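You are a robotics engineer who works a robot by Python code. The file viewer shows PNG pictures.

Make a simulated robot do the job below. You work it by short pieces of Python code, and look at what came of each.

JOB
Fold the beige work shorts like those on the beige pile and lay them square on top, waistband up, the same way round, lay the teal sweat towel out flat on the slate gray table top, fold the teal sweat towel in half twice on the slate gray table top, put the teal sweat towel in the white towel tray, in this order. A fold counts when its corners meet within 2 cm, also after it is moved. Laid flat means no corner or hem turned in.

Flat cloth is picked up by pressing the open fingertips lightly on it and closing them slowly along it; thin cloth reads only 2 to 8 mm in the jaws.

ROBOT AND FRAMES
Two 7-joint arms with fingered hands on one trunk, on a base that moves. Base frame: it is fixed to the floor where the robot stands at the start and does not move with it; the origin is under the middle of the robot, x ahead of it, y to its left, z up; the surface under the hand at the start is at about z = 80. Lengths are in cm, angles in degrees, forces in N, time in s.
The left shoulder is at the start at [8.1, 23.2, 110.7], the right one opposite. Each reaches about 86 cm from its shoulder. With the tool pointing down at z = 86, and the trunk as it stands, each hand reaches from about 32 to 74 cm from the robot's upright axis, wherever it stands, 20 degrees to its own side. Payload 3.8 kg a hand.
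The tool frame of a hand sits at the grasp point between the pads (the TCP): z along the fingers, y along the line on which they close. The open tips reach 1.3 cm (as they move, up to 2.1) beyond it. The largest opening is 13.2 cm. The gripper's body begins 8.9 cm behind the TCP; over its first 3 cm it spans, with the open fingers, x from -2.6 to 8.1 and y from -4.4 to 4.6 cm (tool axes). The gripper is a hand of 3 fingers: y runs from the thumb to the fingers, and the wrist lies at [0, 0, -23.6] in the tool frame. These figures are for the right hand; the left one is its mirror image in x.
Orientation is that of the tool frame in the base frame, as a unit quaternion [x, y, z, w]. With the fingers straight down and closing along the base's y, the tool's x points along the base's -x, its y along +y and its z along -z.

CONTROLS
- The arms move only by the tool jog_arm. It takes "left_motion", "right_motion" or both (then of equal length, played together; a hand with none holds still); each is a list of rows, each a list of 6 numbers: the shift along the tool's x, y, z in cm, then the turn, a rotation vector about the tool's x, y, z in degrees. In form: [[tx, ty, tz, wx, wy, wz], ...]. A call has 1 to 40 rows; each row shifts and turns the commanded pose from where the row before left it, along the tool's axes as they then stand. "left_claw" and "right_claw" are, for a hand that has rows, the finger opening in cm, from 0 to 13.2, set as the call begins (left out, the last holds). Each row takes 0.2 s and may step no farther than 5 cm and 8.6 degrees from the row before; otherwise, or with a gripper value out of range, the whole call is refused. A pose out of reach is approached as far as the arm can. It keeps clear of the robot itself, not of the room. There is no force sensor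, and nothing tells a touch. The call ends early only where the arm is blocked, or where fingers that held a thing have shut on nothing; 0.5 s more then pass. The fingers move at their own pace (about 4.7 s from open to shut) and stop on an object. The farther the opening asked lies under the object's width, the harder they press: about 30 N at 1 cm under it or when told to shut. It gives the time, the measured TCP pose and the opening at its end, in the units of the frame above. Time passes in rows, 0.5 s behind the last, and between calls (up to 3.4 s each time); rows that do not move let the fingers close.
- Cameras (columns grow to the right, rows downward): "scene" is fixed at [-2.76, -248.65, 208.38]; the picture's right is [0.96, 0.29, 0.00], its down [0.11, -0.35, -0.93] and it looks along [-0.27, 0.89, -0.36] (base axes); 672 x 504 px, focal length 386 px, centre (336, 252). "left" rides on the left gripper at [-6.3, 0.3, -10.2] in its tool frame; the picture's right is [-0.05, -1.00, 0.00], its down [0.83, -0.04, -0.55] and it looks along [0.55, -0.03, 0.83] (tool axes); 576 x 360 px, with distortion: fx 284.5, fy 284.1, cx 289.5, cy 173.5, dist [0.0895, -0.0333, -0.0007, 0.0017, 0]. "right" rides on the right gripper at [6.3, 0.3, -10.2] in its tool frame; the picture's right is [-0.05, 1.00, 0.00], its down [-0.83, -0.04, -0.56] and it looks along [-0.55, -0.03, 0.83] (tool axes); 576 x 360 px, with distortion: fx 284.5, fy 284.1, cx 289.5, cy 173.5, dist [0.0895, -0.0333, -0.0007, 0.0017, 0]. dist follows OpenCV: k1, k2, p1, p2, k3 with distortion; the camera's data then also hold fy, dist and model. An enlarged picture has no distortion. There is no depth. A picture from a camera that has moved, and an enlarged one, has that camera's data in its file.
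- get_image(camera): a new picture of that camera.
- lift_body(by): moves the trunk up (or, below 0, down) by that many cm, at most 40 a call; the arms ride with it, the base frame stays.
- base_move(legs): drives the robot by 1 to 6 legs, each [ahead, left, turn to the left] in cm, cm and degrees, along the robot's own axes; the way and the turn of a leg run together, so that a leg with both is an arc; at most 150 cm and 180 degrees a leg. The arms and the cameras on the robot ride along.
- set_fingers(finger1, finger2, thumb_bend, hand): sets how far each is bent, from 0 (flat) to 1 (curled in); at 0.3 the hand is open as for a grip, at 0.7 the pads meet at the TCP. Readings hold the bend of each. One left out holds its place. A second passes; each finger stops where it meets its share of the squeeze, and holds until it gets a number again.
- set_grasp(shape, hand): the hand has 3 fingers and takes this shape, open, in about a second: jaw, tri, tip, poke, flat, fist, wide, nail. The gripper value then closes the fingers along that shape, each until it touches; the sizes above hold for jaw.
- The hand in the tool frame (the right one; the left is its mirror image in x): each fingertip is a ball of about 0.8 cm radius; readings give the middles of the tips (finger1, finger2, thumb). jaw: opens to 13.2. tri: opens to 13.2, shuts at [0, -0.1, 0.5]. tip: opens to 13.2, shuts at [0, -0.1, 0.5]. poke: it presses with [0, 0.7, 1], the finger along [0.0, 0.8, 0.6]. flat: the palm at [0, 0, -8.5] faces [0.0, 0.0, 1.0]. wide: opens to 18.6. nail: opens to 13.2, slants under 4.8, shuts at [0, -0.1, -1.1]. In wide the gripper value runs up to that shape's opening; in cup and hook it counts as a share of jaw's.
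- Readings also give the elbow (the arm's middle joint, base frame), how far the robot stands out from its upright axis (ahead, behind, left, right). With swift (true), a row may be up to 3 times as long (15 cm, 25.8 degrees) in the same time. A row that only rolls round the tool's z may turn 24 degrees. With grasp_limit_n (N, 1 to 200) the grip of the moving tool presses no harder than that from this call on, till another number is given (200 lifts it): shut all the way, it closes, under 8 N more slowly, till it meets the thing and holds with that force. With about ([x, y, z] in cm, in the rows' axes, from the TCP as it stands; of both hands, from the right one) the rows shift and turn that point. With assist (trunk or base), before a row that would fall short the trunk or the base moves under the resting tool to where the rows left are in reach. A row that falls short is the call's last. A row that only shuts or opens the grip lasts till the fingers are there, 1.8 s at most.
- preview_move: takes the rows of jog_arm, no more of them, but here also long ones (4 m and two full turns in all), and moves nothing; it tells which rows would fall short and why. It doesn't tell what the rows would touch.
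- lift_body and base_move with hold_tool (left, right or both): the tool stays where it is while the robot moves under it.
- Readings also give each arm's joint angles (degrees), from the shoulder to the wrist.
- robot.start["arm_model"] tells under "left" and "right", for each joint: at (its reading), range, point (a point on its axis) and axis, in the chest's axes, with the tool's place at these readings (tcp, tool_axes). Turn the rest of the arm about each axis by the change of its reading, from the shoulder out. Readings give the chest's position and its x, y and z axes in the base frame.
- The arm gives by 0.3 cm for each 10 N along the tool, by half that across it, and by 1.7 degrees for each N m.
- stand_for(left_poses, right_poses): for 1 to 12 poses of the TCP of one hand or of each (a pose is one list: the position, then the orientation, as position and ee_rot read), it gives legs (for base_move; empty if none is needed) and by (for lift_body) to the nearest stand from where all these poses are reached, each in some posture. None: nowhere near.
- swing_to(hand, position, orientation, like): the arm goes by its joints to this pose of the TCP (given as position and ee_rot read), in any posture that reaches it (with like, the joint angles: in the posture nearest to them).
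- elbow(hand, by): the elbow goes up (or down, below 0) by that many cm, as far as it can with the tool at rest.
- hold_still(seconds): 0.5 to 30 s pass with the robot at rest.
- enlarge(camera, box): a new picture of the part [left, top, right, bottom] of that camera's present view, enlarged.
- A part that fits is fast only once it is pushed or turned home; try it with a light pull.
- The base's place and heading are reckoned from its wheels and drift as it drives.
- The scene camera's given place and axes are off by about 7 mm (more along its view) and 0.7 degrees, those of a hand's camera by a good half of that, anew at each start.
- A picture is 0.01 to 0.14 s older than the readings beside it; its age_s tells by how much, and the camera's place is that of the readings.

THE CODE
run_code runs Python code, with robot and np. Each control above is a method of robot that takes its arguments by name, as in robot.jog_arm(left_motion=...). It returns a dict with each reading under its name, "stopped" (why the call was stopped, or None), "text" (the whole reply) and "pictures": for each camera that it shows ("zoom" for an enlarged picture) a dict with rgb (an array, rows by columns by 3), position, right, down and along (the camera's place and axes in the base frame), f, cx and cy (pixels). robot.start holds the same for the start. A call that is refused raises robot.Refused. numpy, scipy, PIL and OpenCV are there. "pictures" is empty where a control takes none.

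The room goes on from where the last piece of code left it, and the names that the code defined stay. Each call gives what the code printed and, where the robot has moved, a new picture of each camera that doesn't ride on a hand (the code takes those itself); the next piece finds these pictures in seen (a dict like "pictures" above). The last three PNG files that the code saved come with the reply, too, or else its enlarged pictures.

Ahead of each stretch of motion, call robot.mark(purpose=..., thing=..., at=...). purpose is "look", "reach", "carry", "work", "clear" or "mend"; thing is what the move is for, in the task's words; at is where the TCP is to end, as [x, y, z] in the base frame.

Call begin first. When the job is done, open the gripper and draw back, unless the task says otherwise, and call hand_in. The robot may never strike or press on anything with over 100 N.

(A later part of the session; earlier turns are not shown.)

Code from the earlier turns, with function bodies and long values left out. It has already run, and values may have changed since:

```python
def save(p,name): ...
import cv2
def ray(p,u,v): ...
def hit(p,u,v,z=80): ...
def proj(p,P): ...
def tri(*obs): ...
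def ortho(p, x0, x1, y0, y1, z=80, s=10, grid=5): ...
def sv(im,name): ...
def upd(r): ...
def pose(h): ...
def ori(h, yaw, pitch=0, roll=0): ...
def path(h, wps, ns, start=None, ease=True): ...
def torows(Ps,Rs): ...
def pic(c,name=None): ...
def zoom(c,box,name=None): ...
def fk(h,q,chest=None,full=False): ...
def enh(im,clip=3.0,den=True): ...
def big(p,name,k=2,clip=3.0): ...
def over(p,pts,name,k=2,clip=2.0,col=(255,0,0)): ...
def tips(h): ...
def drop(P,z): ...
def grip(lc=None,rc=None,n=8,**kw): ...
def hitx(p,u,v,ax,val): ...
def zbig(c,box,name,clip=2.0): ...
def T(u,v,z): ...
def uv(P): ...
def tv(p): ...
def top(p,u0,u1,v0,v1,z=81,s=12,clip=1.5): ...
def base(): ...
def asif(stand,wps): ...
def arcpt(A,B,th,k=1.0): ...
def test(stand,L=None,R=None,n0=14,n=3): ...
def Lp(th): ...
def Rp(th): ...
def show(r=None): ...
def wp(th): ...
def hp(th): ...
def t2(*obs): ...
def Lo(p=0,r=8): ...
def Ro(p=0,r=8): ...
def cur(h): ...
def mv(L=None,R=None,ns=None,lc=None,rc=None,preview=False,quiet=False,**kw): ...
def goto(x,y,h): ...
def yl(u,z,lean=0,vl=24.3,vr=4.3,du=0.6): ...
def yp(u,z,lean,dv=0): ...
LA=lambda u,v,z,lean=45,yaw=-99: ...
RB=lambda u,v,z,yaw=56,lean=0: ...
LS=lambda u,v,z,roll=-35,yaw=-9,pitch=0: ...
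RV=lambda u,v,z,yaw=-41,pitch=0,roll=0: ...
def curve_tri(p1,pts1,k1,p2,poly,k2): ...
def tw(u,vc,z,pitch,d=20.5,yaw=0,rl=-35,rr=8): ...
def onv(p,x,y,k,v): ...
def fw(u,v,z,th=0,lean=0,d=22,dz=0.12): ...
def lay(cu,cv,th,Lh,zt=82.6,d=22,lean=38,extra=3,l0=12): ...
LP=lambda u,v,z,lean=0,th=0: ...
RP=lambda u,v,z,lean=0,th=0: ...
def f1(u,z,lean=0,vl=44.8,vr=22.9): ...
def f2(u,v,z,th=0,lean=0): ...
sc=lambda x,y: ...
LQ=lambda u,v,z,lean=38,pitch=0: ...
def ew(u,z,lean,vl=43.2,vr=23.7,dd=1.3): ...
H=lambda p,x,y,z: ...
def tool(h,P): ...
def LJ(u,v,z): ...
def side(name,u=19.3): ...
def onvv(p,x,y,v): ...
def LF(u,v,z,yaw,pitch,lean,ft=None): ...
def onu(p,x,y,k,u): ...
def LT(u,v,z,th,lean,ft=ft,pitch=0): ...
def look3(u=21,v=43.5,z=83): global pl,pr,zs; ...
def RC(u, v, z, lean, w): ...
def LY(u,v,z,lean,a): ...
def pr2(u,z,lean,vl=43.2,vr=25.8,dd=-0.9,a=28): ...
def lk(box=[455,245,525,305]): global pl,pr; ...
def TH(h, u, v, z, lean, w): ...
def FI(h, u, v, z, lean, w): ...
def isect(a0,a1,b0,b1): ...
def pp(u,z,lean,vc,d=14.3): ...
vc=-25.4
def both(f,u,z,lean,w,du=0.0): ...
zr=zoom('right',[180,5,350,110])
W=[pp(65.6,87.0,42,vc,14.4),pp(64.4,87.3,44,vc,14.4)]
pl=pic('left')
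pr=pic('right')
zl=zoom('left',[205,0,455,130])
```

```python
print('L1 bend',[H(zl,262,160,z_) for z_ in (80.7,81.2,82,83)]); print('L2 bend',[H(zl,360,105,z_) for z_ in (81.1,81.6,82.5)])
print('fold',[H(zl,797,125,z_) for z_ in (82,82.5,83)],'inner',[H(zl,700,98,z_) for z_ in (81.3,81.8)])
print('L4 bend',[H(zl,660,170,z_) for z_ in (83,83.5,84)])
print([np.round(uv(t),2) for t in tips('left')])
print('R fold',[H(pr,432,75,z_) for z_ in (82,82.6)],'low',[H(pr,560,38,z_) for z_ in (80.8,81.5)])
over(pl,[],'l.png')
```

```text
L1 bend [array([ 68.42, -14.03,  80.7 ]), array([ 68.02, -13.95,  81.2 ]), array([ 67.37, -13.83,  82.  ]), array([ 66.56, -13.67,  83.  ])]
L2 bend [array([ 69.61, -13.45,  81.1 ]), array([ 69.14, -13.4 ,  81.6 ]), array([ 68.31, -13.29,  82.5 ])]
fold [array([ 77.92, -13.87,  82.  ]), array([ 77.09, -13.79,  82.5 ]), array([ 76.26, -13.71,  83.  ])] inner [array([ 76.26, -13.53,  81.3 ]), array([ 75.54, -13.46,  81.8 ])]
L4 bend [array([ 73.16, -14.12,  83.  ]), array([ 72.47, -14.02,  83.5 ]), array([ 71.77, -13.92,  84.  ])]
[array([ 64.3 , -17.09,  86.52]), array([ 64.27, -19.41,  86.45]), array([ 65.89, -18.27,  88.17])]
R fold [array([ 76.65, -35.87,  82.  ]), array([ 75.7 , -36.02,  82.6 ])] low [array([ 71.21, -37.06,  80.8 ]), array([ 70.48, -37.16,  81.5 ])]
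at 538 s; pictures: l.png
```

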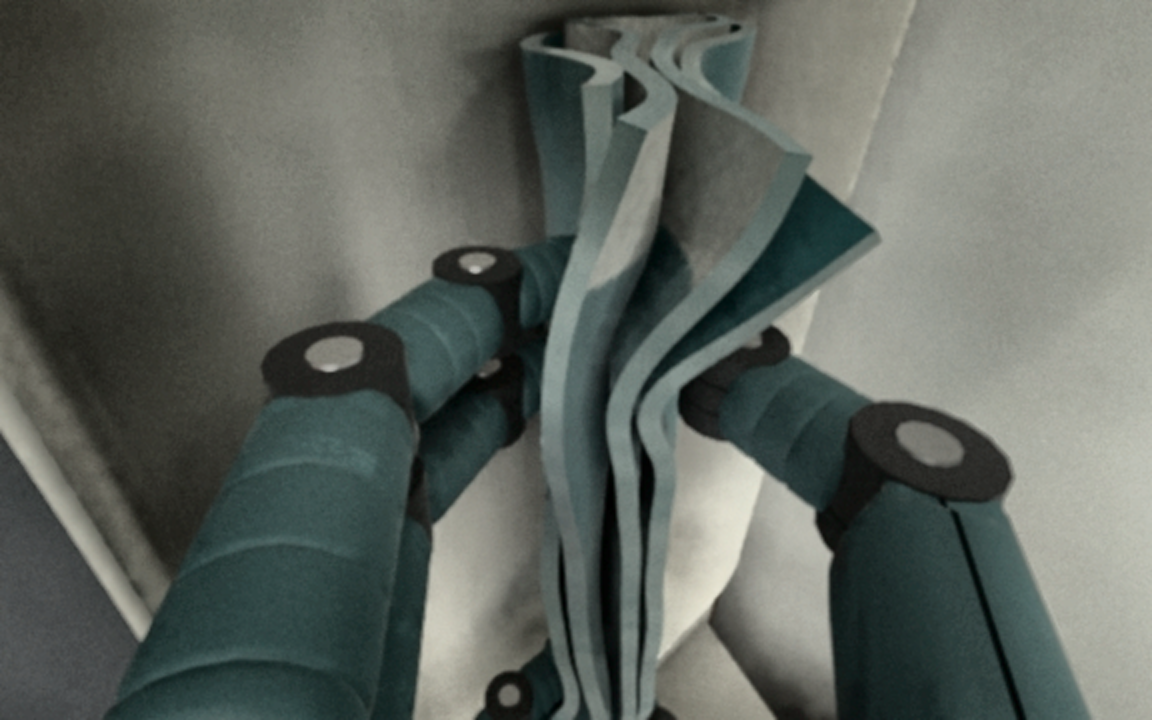

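```python
W=[pp(67.5,92,43,vc,14.4),pp(71,98,43,vc,14.4),pp(74.5,100,45,vc,14.4),pp(77,99,46,vc,14.4)]
robot.mark(purpose='mend',thing='teal sweat towel',at=list(T(77,vc,99)))
mv(L=[w[0] for w in W],R=[w[1] for w in W],ns=[4,4,3,3])
lk([535,285,615,360])
```

```text
left uvz [ 76.99 -18.31  99.1 ] y [-0.7   0.   -0.72] z [ 0.72 -0.   -0.7 ] w 0.1 j [124.4, 31.8, -87.9, 58.0, -114.0, 61.0, 62.8]
right uvz [ 77.01 -32.55  98.98] y [-0.7   0.   -0.72] z [ 0.72  0.   -0.7 ] w 0.03 j [131.3, 48.1, -106.6, 71.4, 76.2, -48.5, -115.6]
t 541.1 stopped None base [-4.13, -19.08, -8.8]
at 542 s; pictures: scene, l.png, r.png, s.png
```

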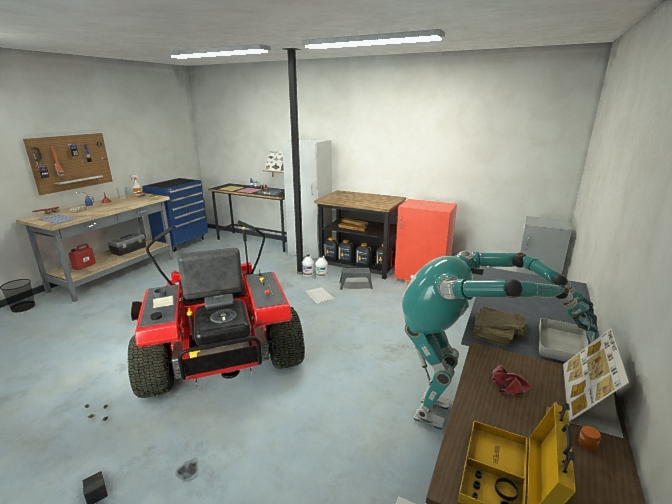

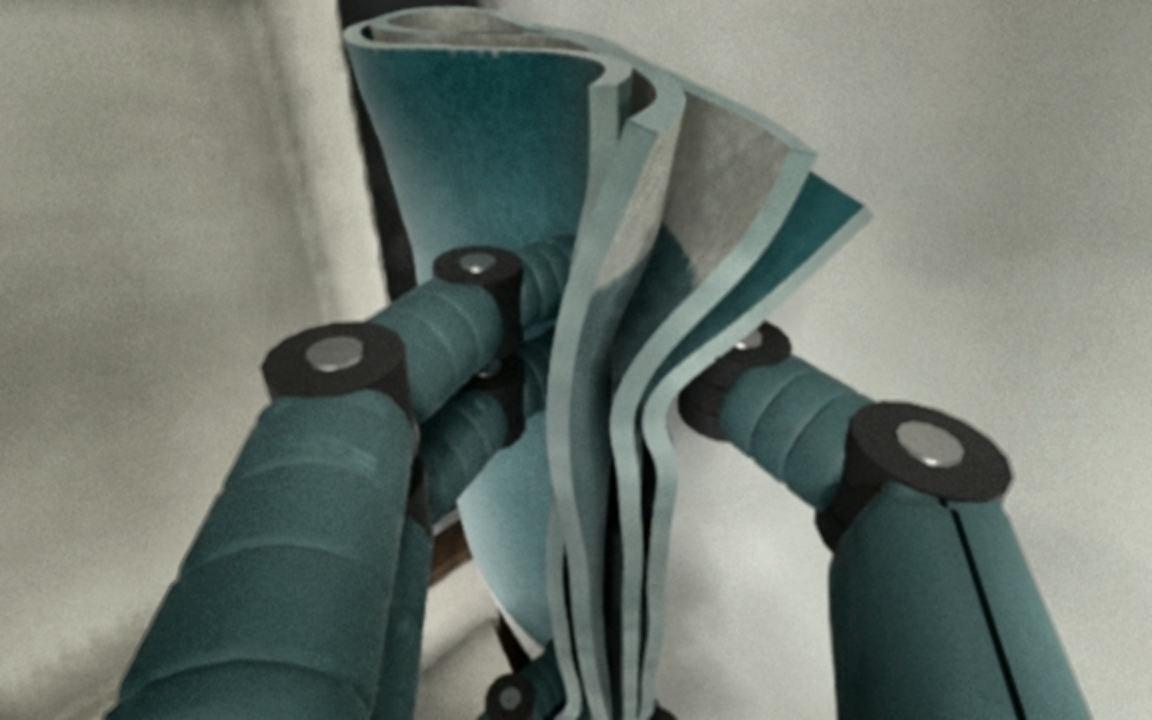

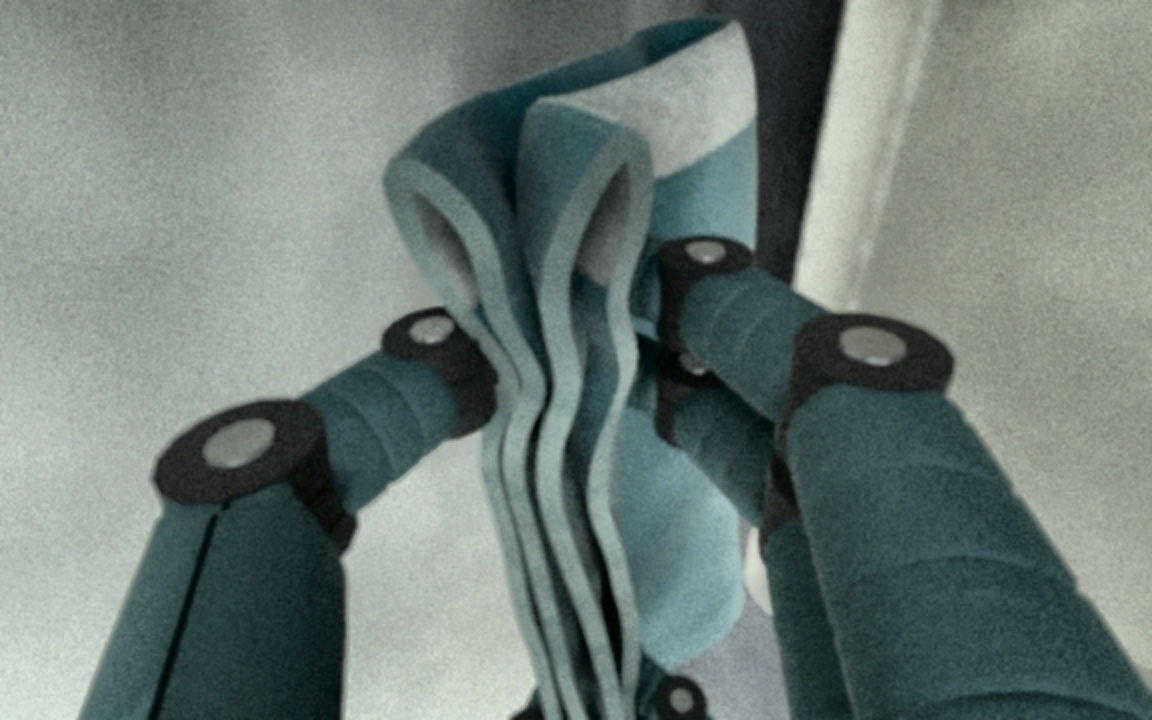

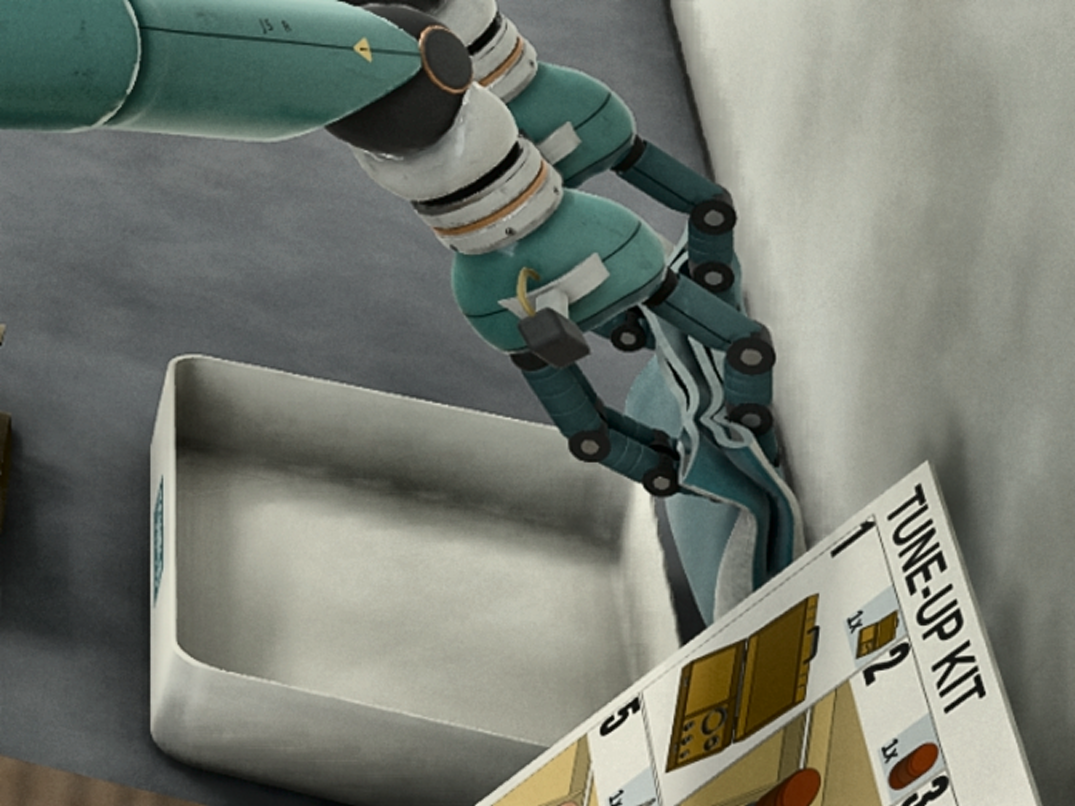

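```python
W=[pp(76.5,96,46,vc,14.4),pp(73.8,93.7,48,vc,14.4),pp(71,91,50,vc,14.4),pp(69,88,48,vc,14.4)]
robot.mark(purpose='carry',thing='teal sweat towel',at=list(T(69,vc,88)))
mv(L=[w[0] for w in W],R=[w[1] for w in W],ns=[4,4,4,4])
lk([535,300,600,360])
```

```text
left uvz [ 68.97 -18.25  88.07] y [-0.67  0.01 -0.74] z [ 0.74 -0.   -0.67] w 0.1 j [117.2, 37.8, -94.6, 86.0, -133.4, 64.0, 91.3]
right uvz [ 69.03 -32.55  87.98] y [-0.67  0.01 -0.75] z [ 0.75 -0.   -0.67] w 0.03 j [125.1, 52.9, -111.4, 96.8, 46.5, -51.3, -81.9]
t 545.7 stopped None base [-4.13, -19.08, -8.8]
at 546 s; pictures: scene, l.png, r.png, s.png
```

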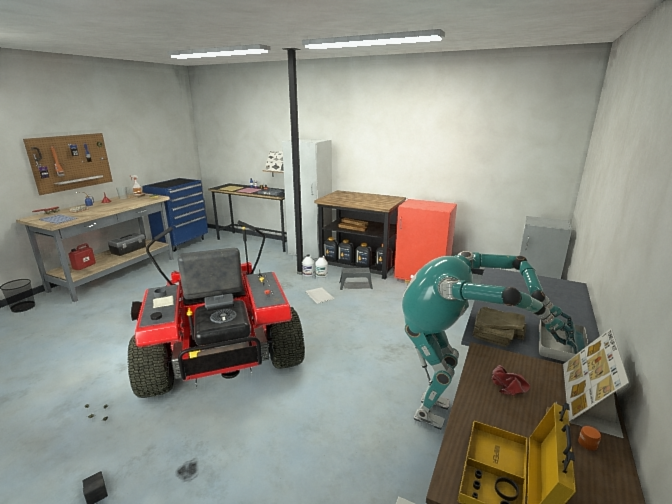

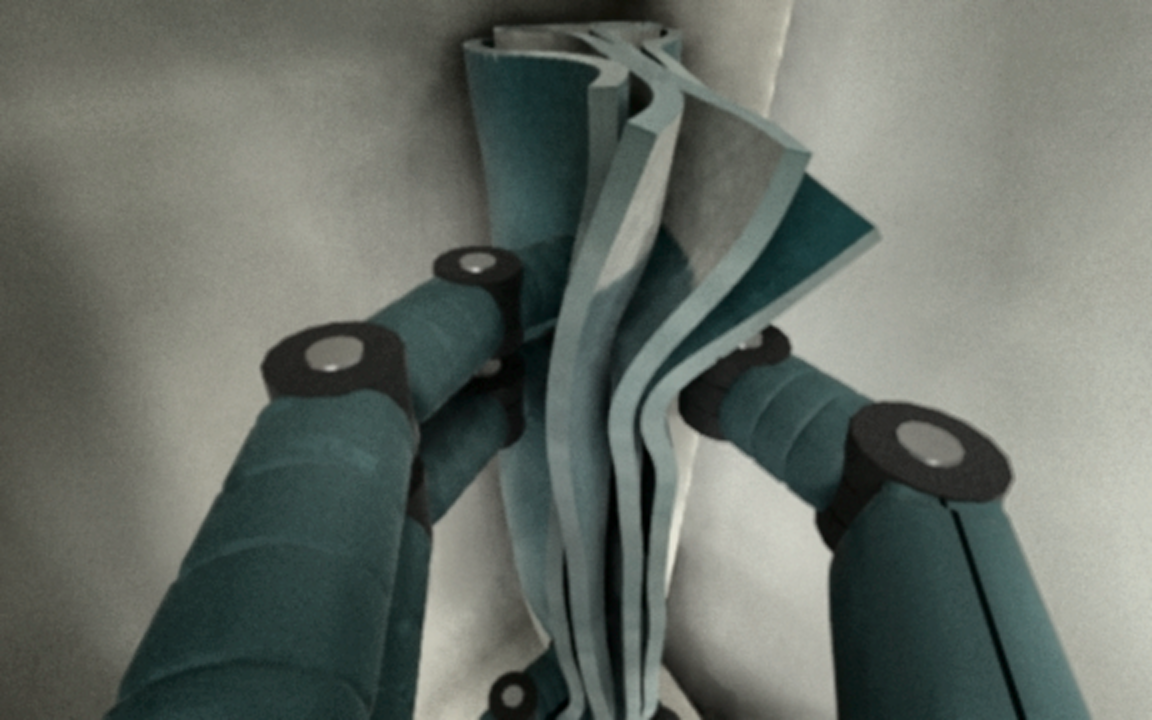

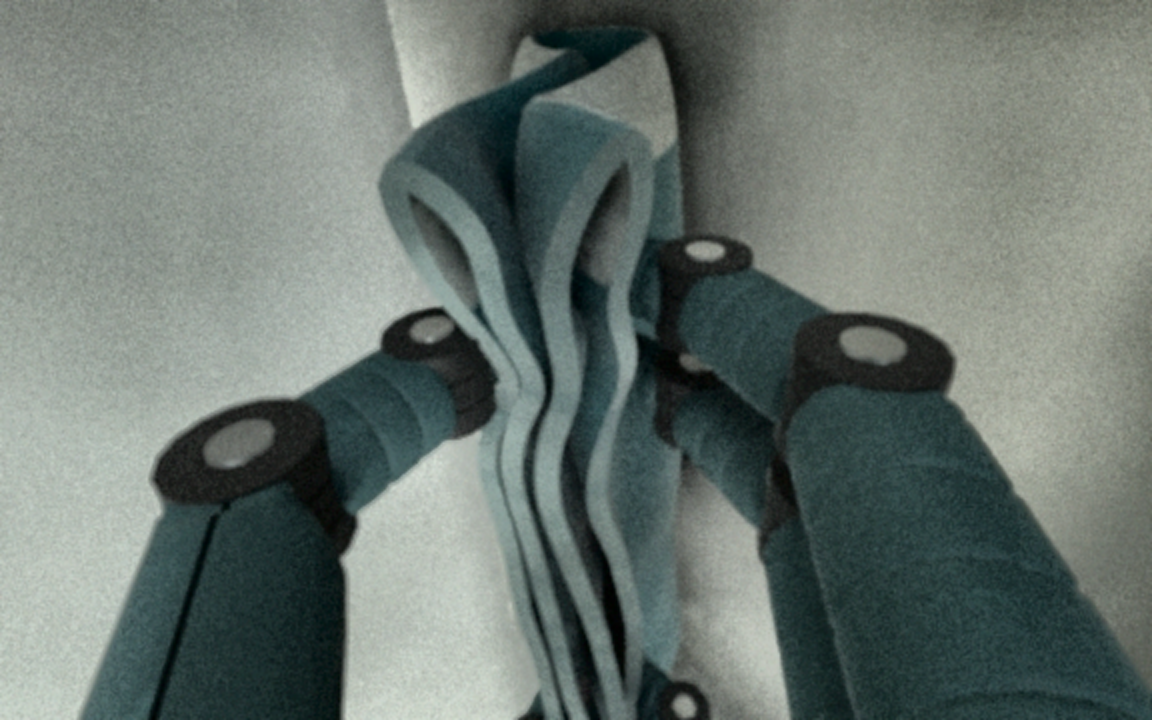

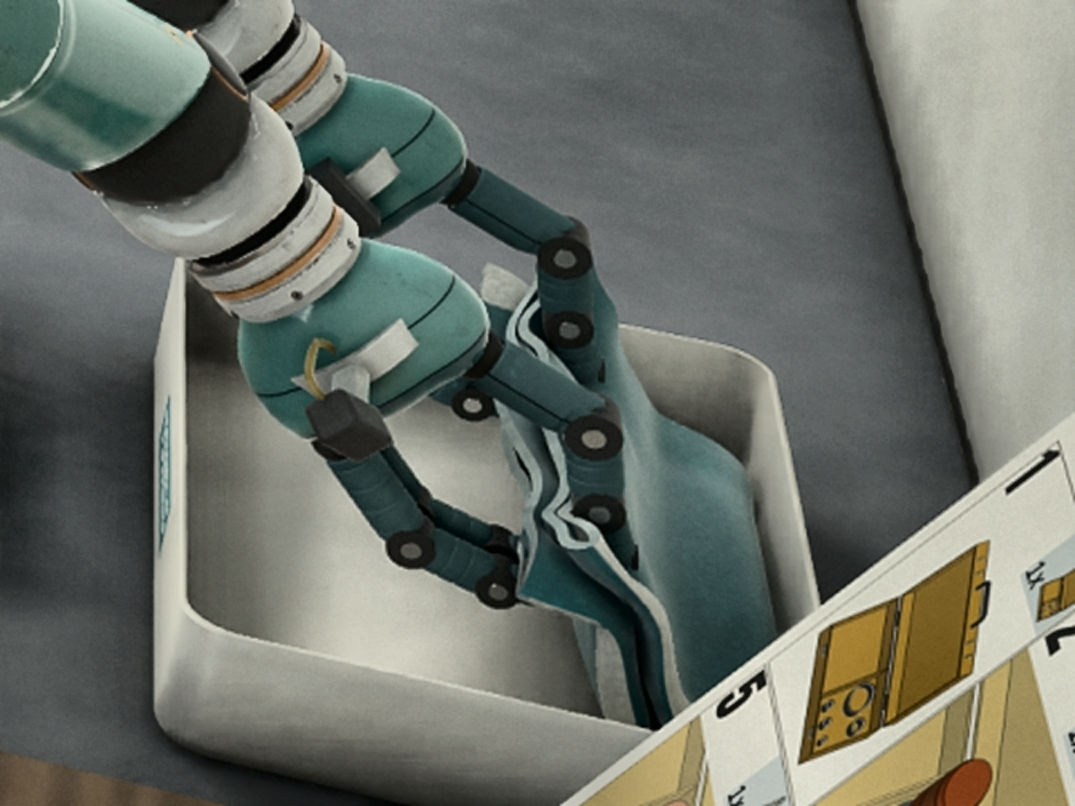

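```python
W=[pp(66.8,86.3,43,vc,14.4),pp(64.8,84.5,35,vc,14.4)]
robot.mark(purpose='carry',thing='teal sweat towel',at=list(T(64.8,vc,84.5)))
mv(L=[w[0] for w in W],R=[w[1] for w in W],ns=[4,4])
pl=pic('left'); pr=pic('right')
zl=zoom('left',[205,0,465,140]); sv(cv2.resize(enh(zl['rgb'],3,False),None,fx=2,fy=2,interpolation=cv2.INTER_CUBIC),'l.png')
over(pr,[],'r.png')
zs=zbig('scene',[544,326,588,359],'s.png',3)
```

```text
left uvz [ 64.85 -18.32  84.57] y [-0.82  0.01 -0.57] z [ 0.57 -0.   -0.82] w 0.1 j [116.7, 38.0, -93.4, 86.4, -119.4, 65.2, 84.8]
right uvz [ 64.78 -32.63  84.53] y [-0.82  0.   -0.57] z [ 0.57  0.   -0.82] w 0.03 j [126.7, 53.2, -113.3, 97.6, 63.8, -49.5, -92.0]
t 548.7 stopped None base [-4.13, -19.08, -8.8]
at 549 s; pictures: scene, l.png, r.png, s.png
```

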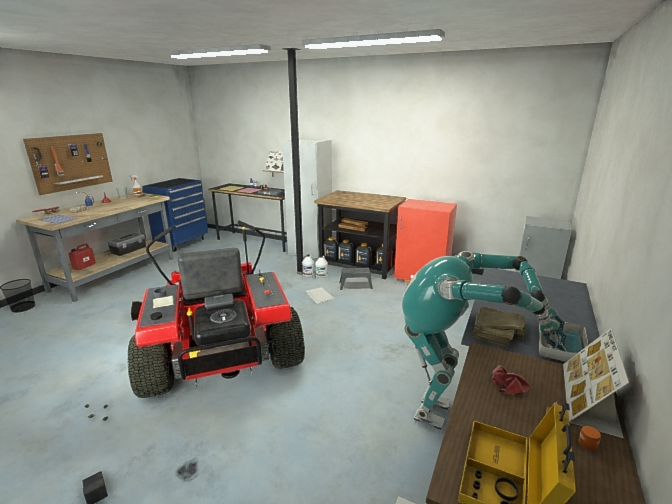

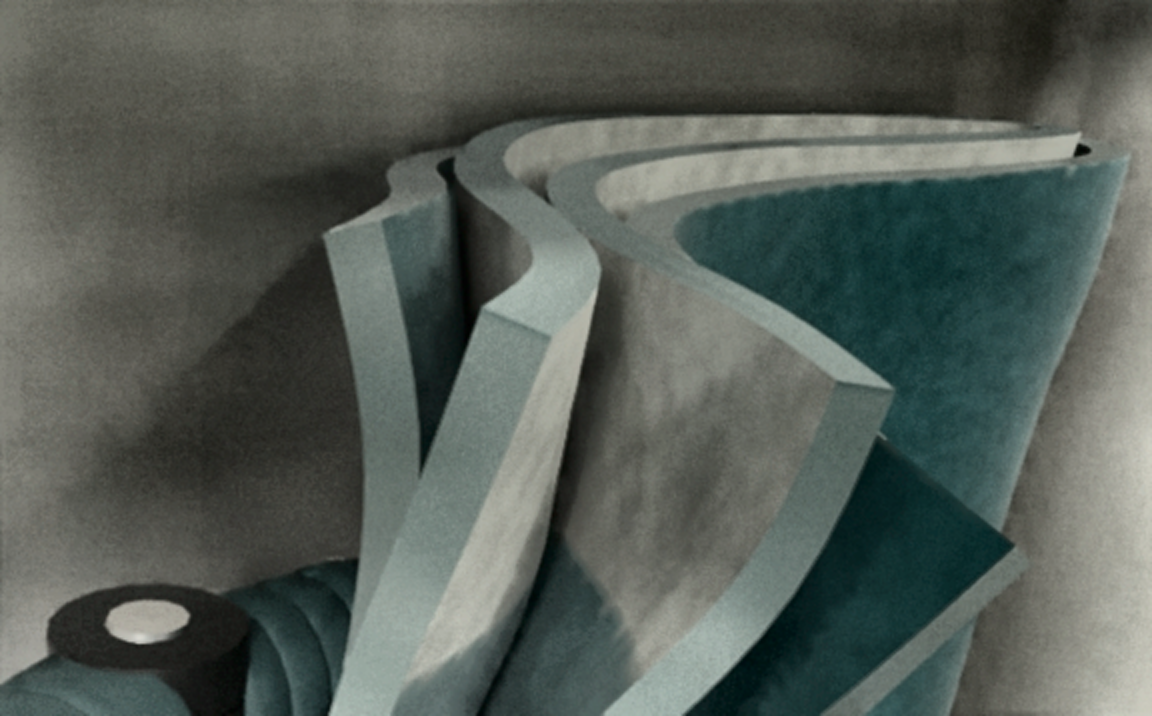

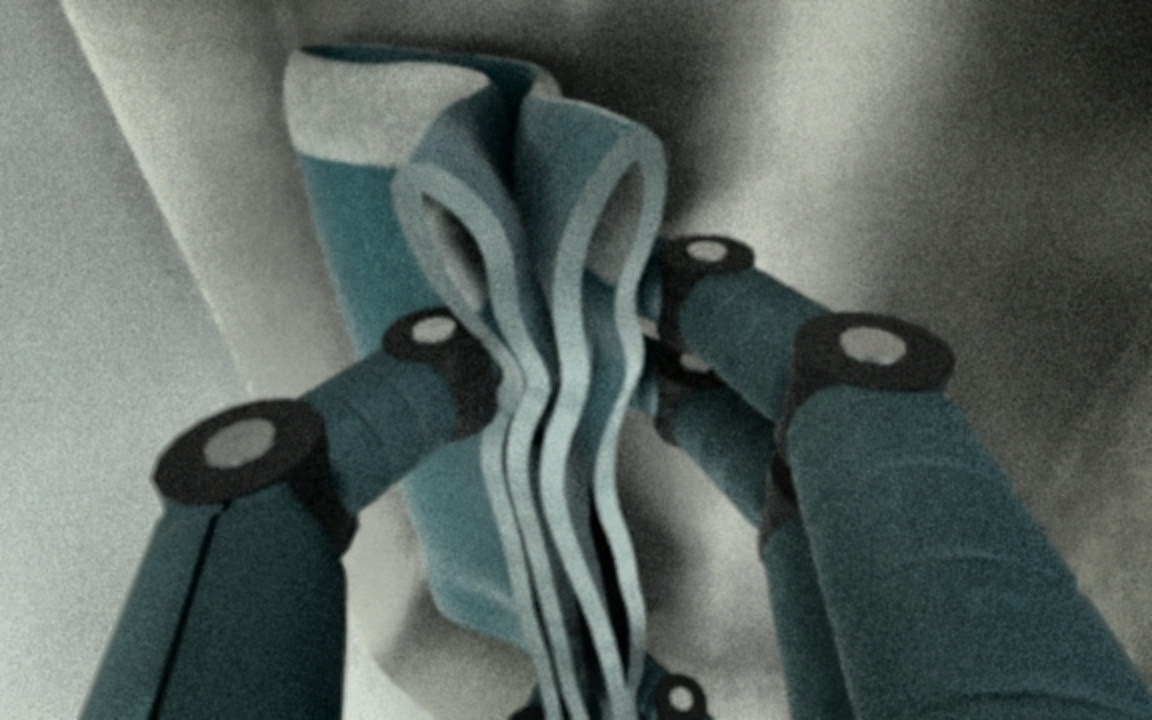

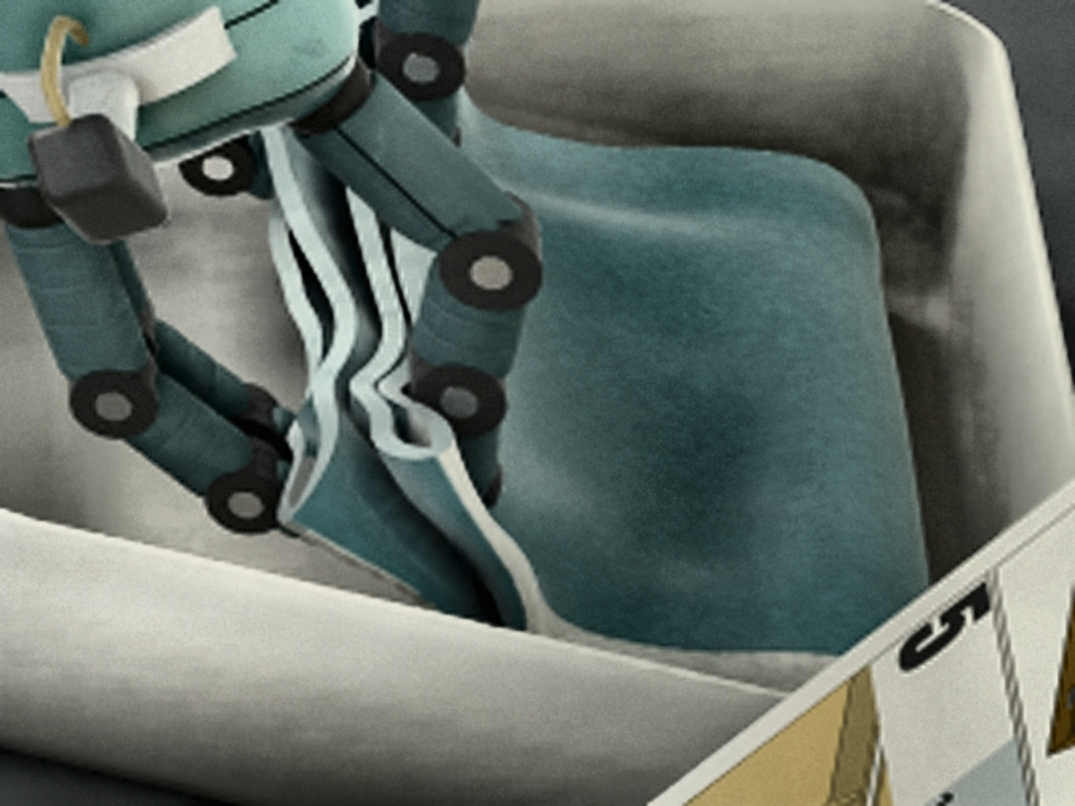

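```python
W=[both(FI,64.5,83.4,31,2.0),both(FI,64.4,83.2,25,3.7),both(FI,64.1,82.7,9,3.7),both(TH,69.5,82.8,5,3.7)]
robot.mark(purpose='clear',thing='teal sweat towel',at=list(W[-1][0][0]))
mv(L=[w[0] for w in W],R=[w[1] for w in W],ns=[4,3,4,3],lc=3.7,rc=3.7)
print([np.round(uv(t),2) for t in tips('left')],[np.round(uv(t),2) for t in tips('right')])
lk([535,315,595,360])
```

```text
left uvz [ 66.75 -18.22  83.1 ] y [-1.    0.01 -0.09] z [ 0.09  0.   -1.  ] w 3.81 j [114.9, 18.3, -83.6, 31.8, -86.0, 80.4, 37.3]
right uvz [ 66.55 -32.6   83.03] y [-1.    0.   -0.09] z [ 0.09  0.   -1.  ] w 3.74 j [118.5, 38.8, -101.8, 54.0, 108.9, -70.5, -142.5]
t 551.9 stopped None base [-4.13, -19.08, -8.8]
[array([ 64.14, -16.97,  82.33]), array([ 64.1 , -19.44,  82.3 ]), array([ 69.62, -18.27,  82.9 ])] [array([ 63.89, -33.77,  82.28]), array([ 63.82, -31.39,  82.33]), array([ 69.35, -32.56,  82.91])]
at 552 s; pictures: scene, l.png, r.png, s.png
```

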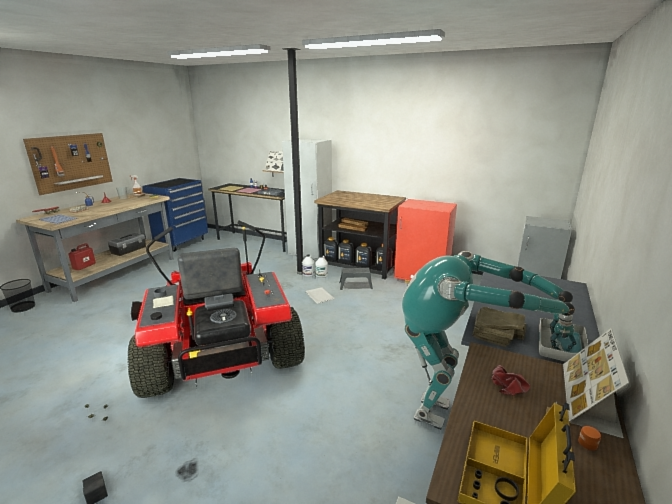

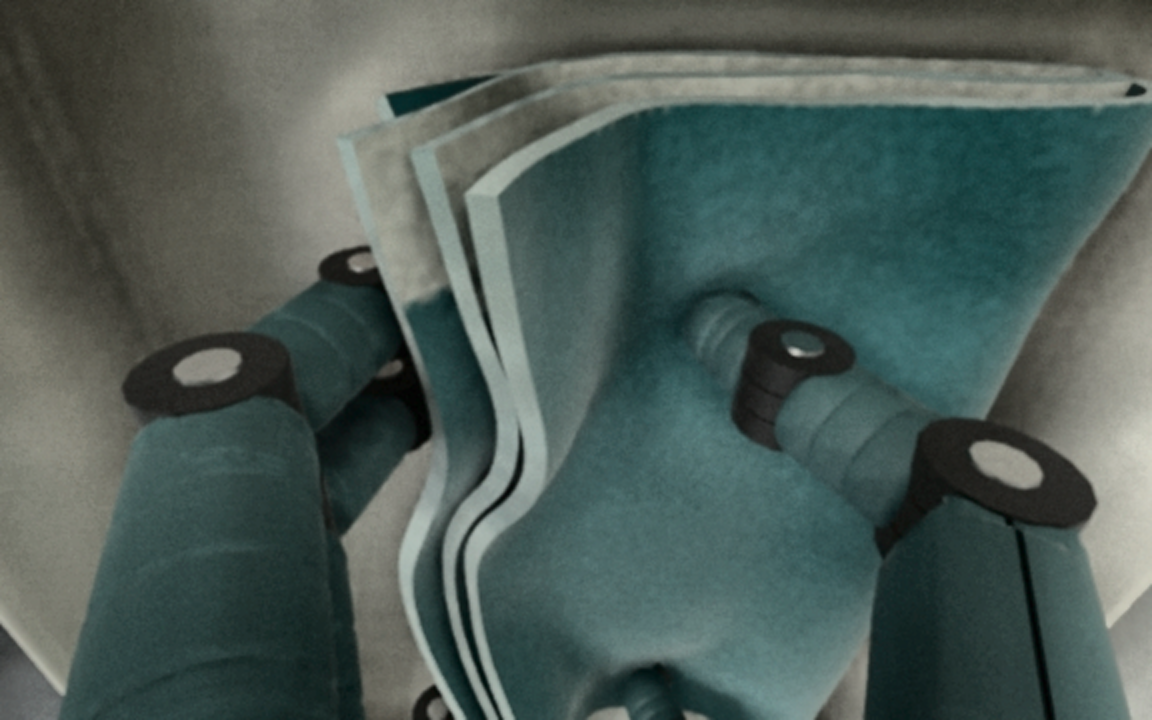

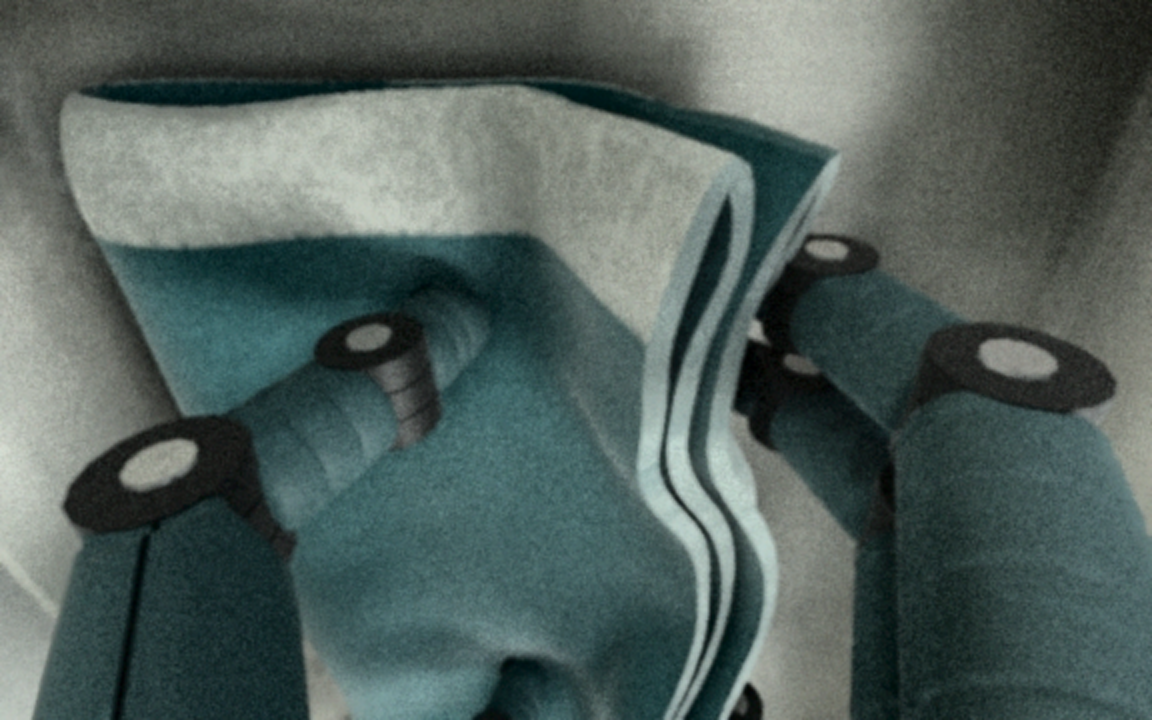

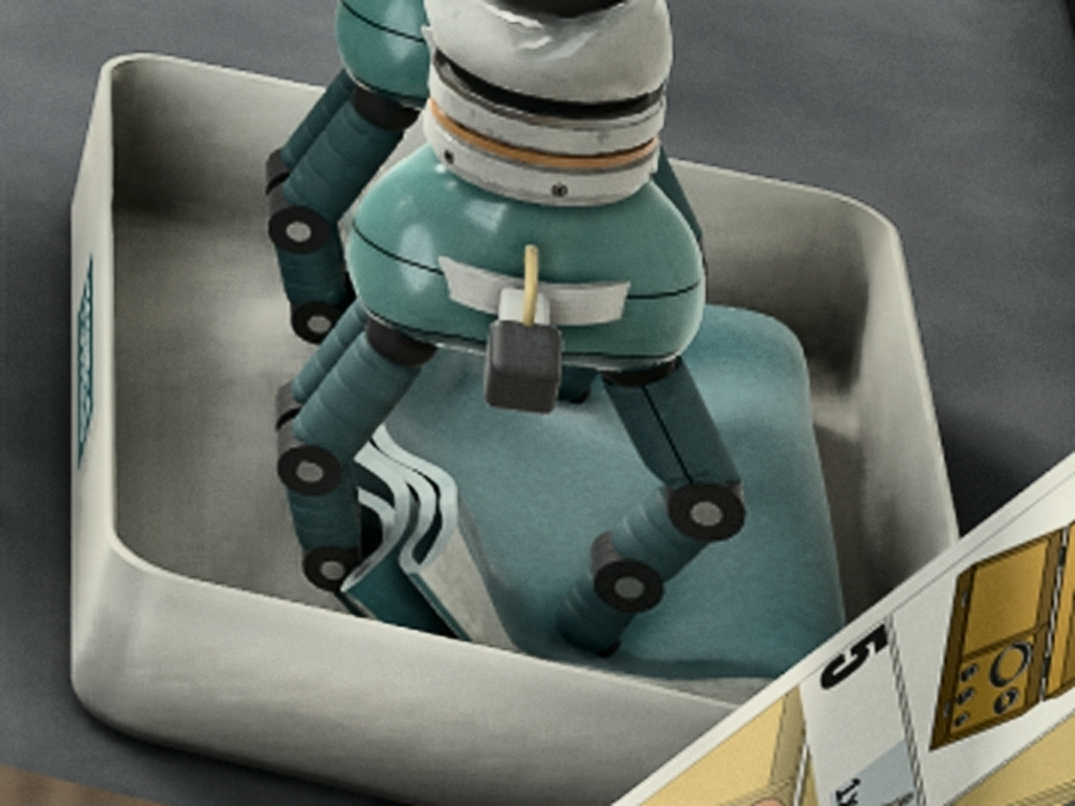

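```python
W=[both(TH,70.0,82.8,2.5,6.65),both(TH,70.5,82.8,0,9.6),((None,None),(None,None))]
robot.mark(purpose='clear',thing='teal sweat towel',at=list(W[1][0][0]))
mv(L=[w[0] for w in W],R=[w[1] for w in W],ns=[5,6,1],lc=9.6,rc=9.6)
print([np.round(uv(t),2) for t in tips('left')],[np.round(uv(t),2) for t in tips('right')])
lk([535,315,595,360])
```

```text
left uvz [ 64.83 -18.22  83.33] y [-1.    0.01 -0.  ] z [ 0.  0. -1.] w 9.57 j [115.2, 17.7, -82.5, 30.2, -83.5, 85.2, 36.1]
right uvz [ 64.7  -32.64  83.31] y [-1.    0.   -0.01] z [ 0.01 -0.   -1.  ] w 9.6 j [119.6, 38.5, -103.2, 53.3, 113.3, -74.5, -144.0]
t 555.2 stopped None base [-4.13, -19.08, -8.8]
[array([ 59.4 , -16.97,  82.86]), array([ 59.19, -19.43,  82.74]), array([ 70.53, -18.22,  82.91])] [array([ 59.18, -33.81,  82.73]), array([ 59.08, -31.45,  82.67]), array([ 70.41, -32.68,  83.  ])]
at 555 s; pictures: scene, l.png, r.png, s.png
```

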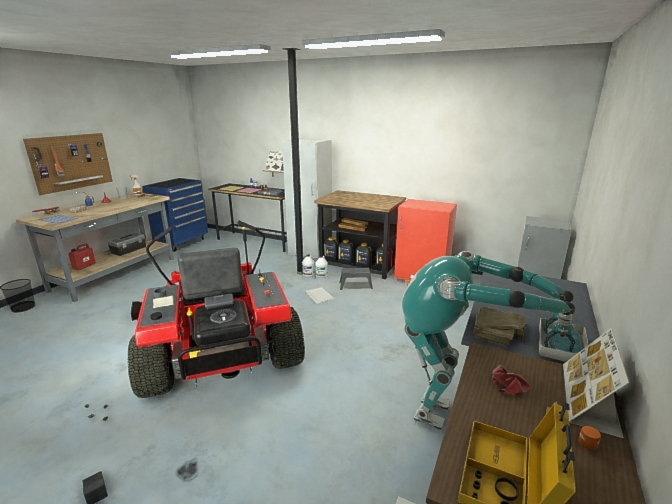

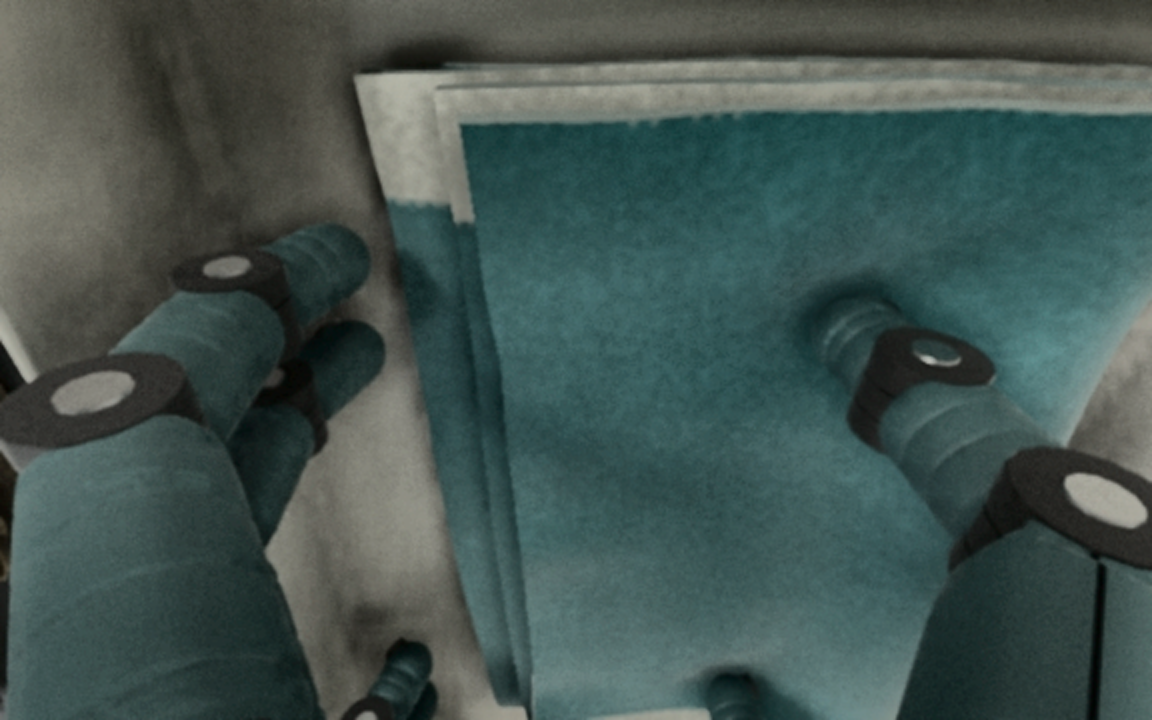

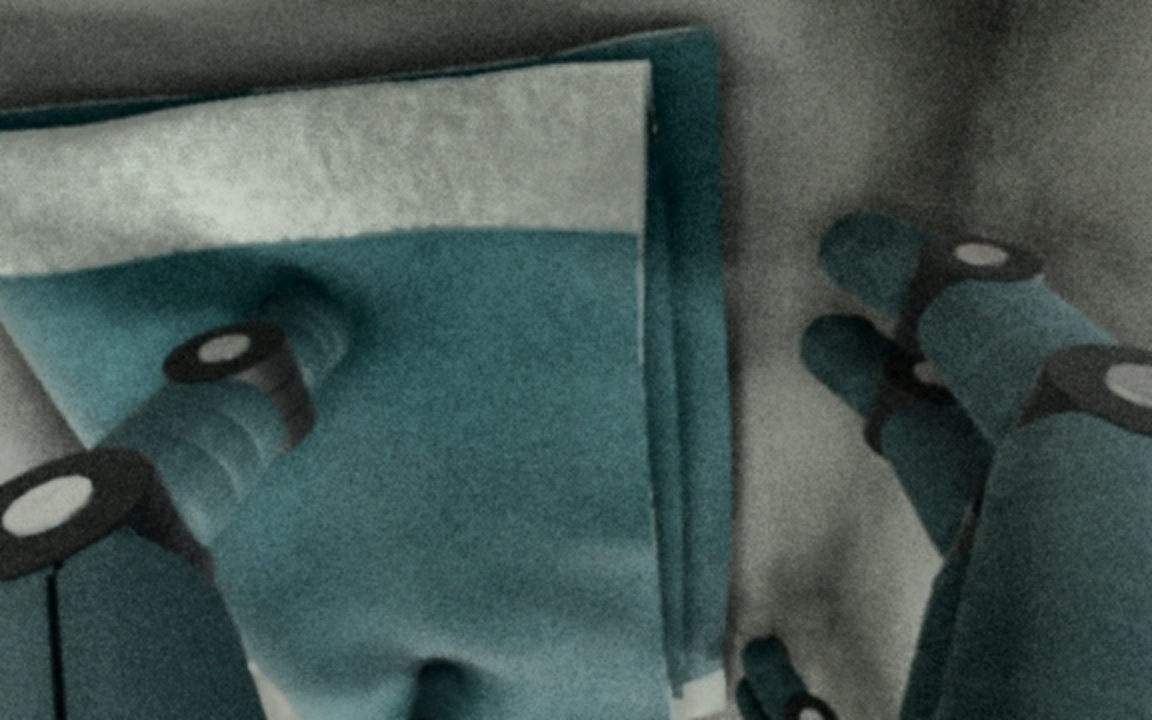

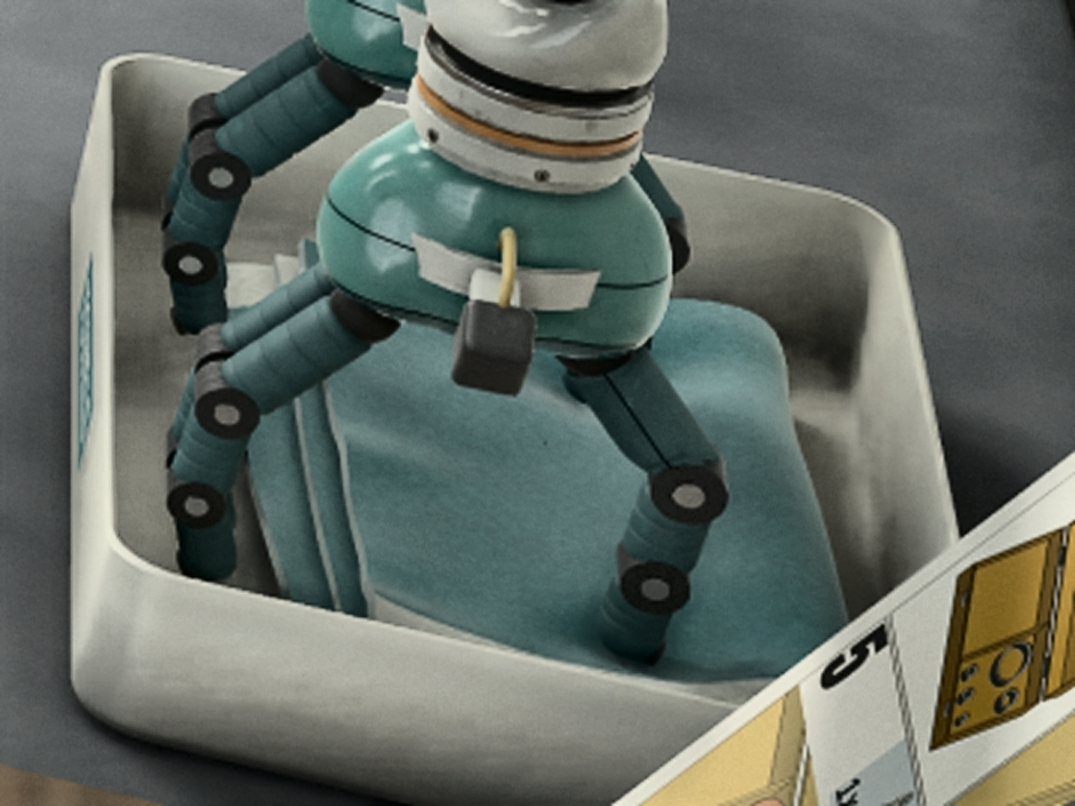

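```python
zl=zoom('left',[165,15,277,85]); sv(cv2.resize(enh(zl['rgb'],3,False),None,fx=2,fy=2,interpolation=cv2.INTER_CUBIC),'l.png')
for nm,(x,y),zz in [('L1',(443,65),(80.9,)),('L2',(356,75),(81.3,81.7,82.1)),('L3',(436,89),(81.8,82.3,82.7)),('L4',(459,125),(82.3,82.8,83.3))]:
    print(nm,[H(pl,x,y,z_) for z_ in zz])
print('R lower',[H(pr,714,30,z_) for z_ in (81,81.4)],'upper',[H(pr,650,61,z_) for z_ in (82.2,82.8)])
zr=zoom('right',[300,310,380,360]); sv(cv2.resize(enh(zr['rgb'],3,False),None,fx=2,fy=2,interpolation=cv2.INTER_CUBIC),'r.png')
zs=zbig('scene',[542,323,562,338],'s.png',3)
```

```text
L1 [array([ 62.01, -13.78,  80.9 ])]
L2 [array([ 60.43, -13.99,  81.3 ]), array([ 60.56, -13.92,  81.7 ]), array([ 60.7 , -13.86,  82.1 ])]
L3 [array([ 62.02, -14.05,  81.8 ]), array([ 62.13, -13.96,  82.3 ]), array([ 62.22, -13.89,  82.7 ])]
L4 [array([ 62.49, -14.54,  82.3 ]), array([ 62.58, -14.43,  82.8 ]), array([ 62.67, -14.31,  83.3 ])]
R lower [array([ 61.92, -37.74,  81.  ]), array([ 62.  , -37.78,  81.4 ])] upper [array([ 63.22, -37.46,  82.2 ]), array([ 63.28, -37.54,  82.8 ])]
at 555 s; pictures: l.png, r.png, s.png
```

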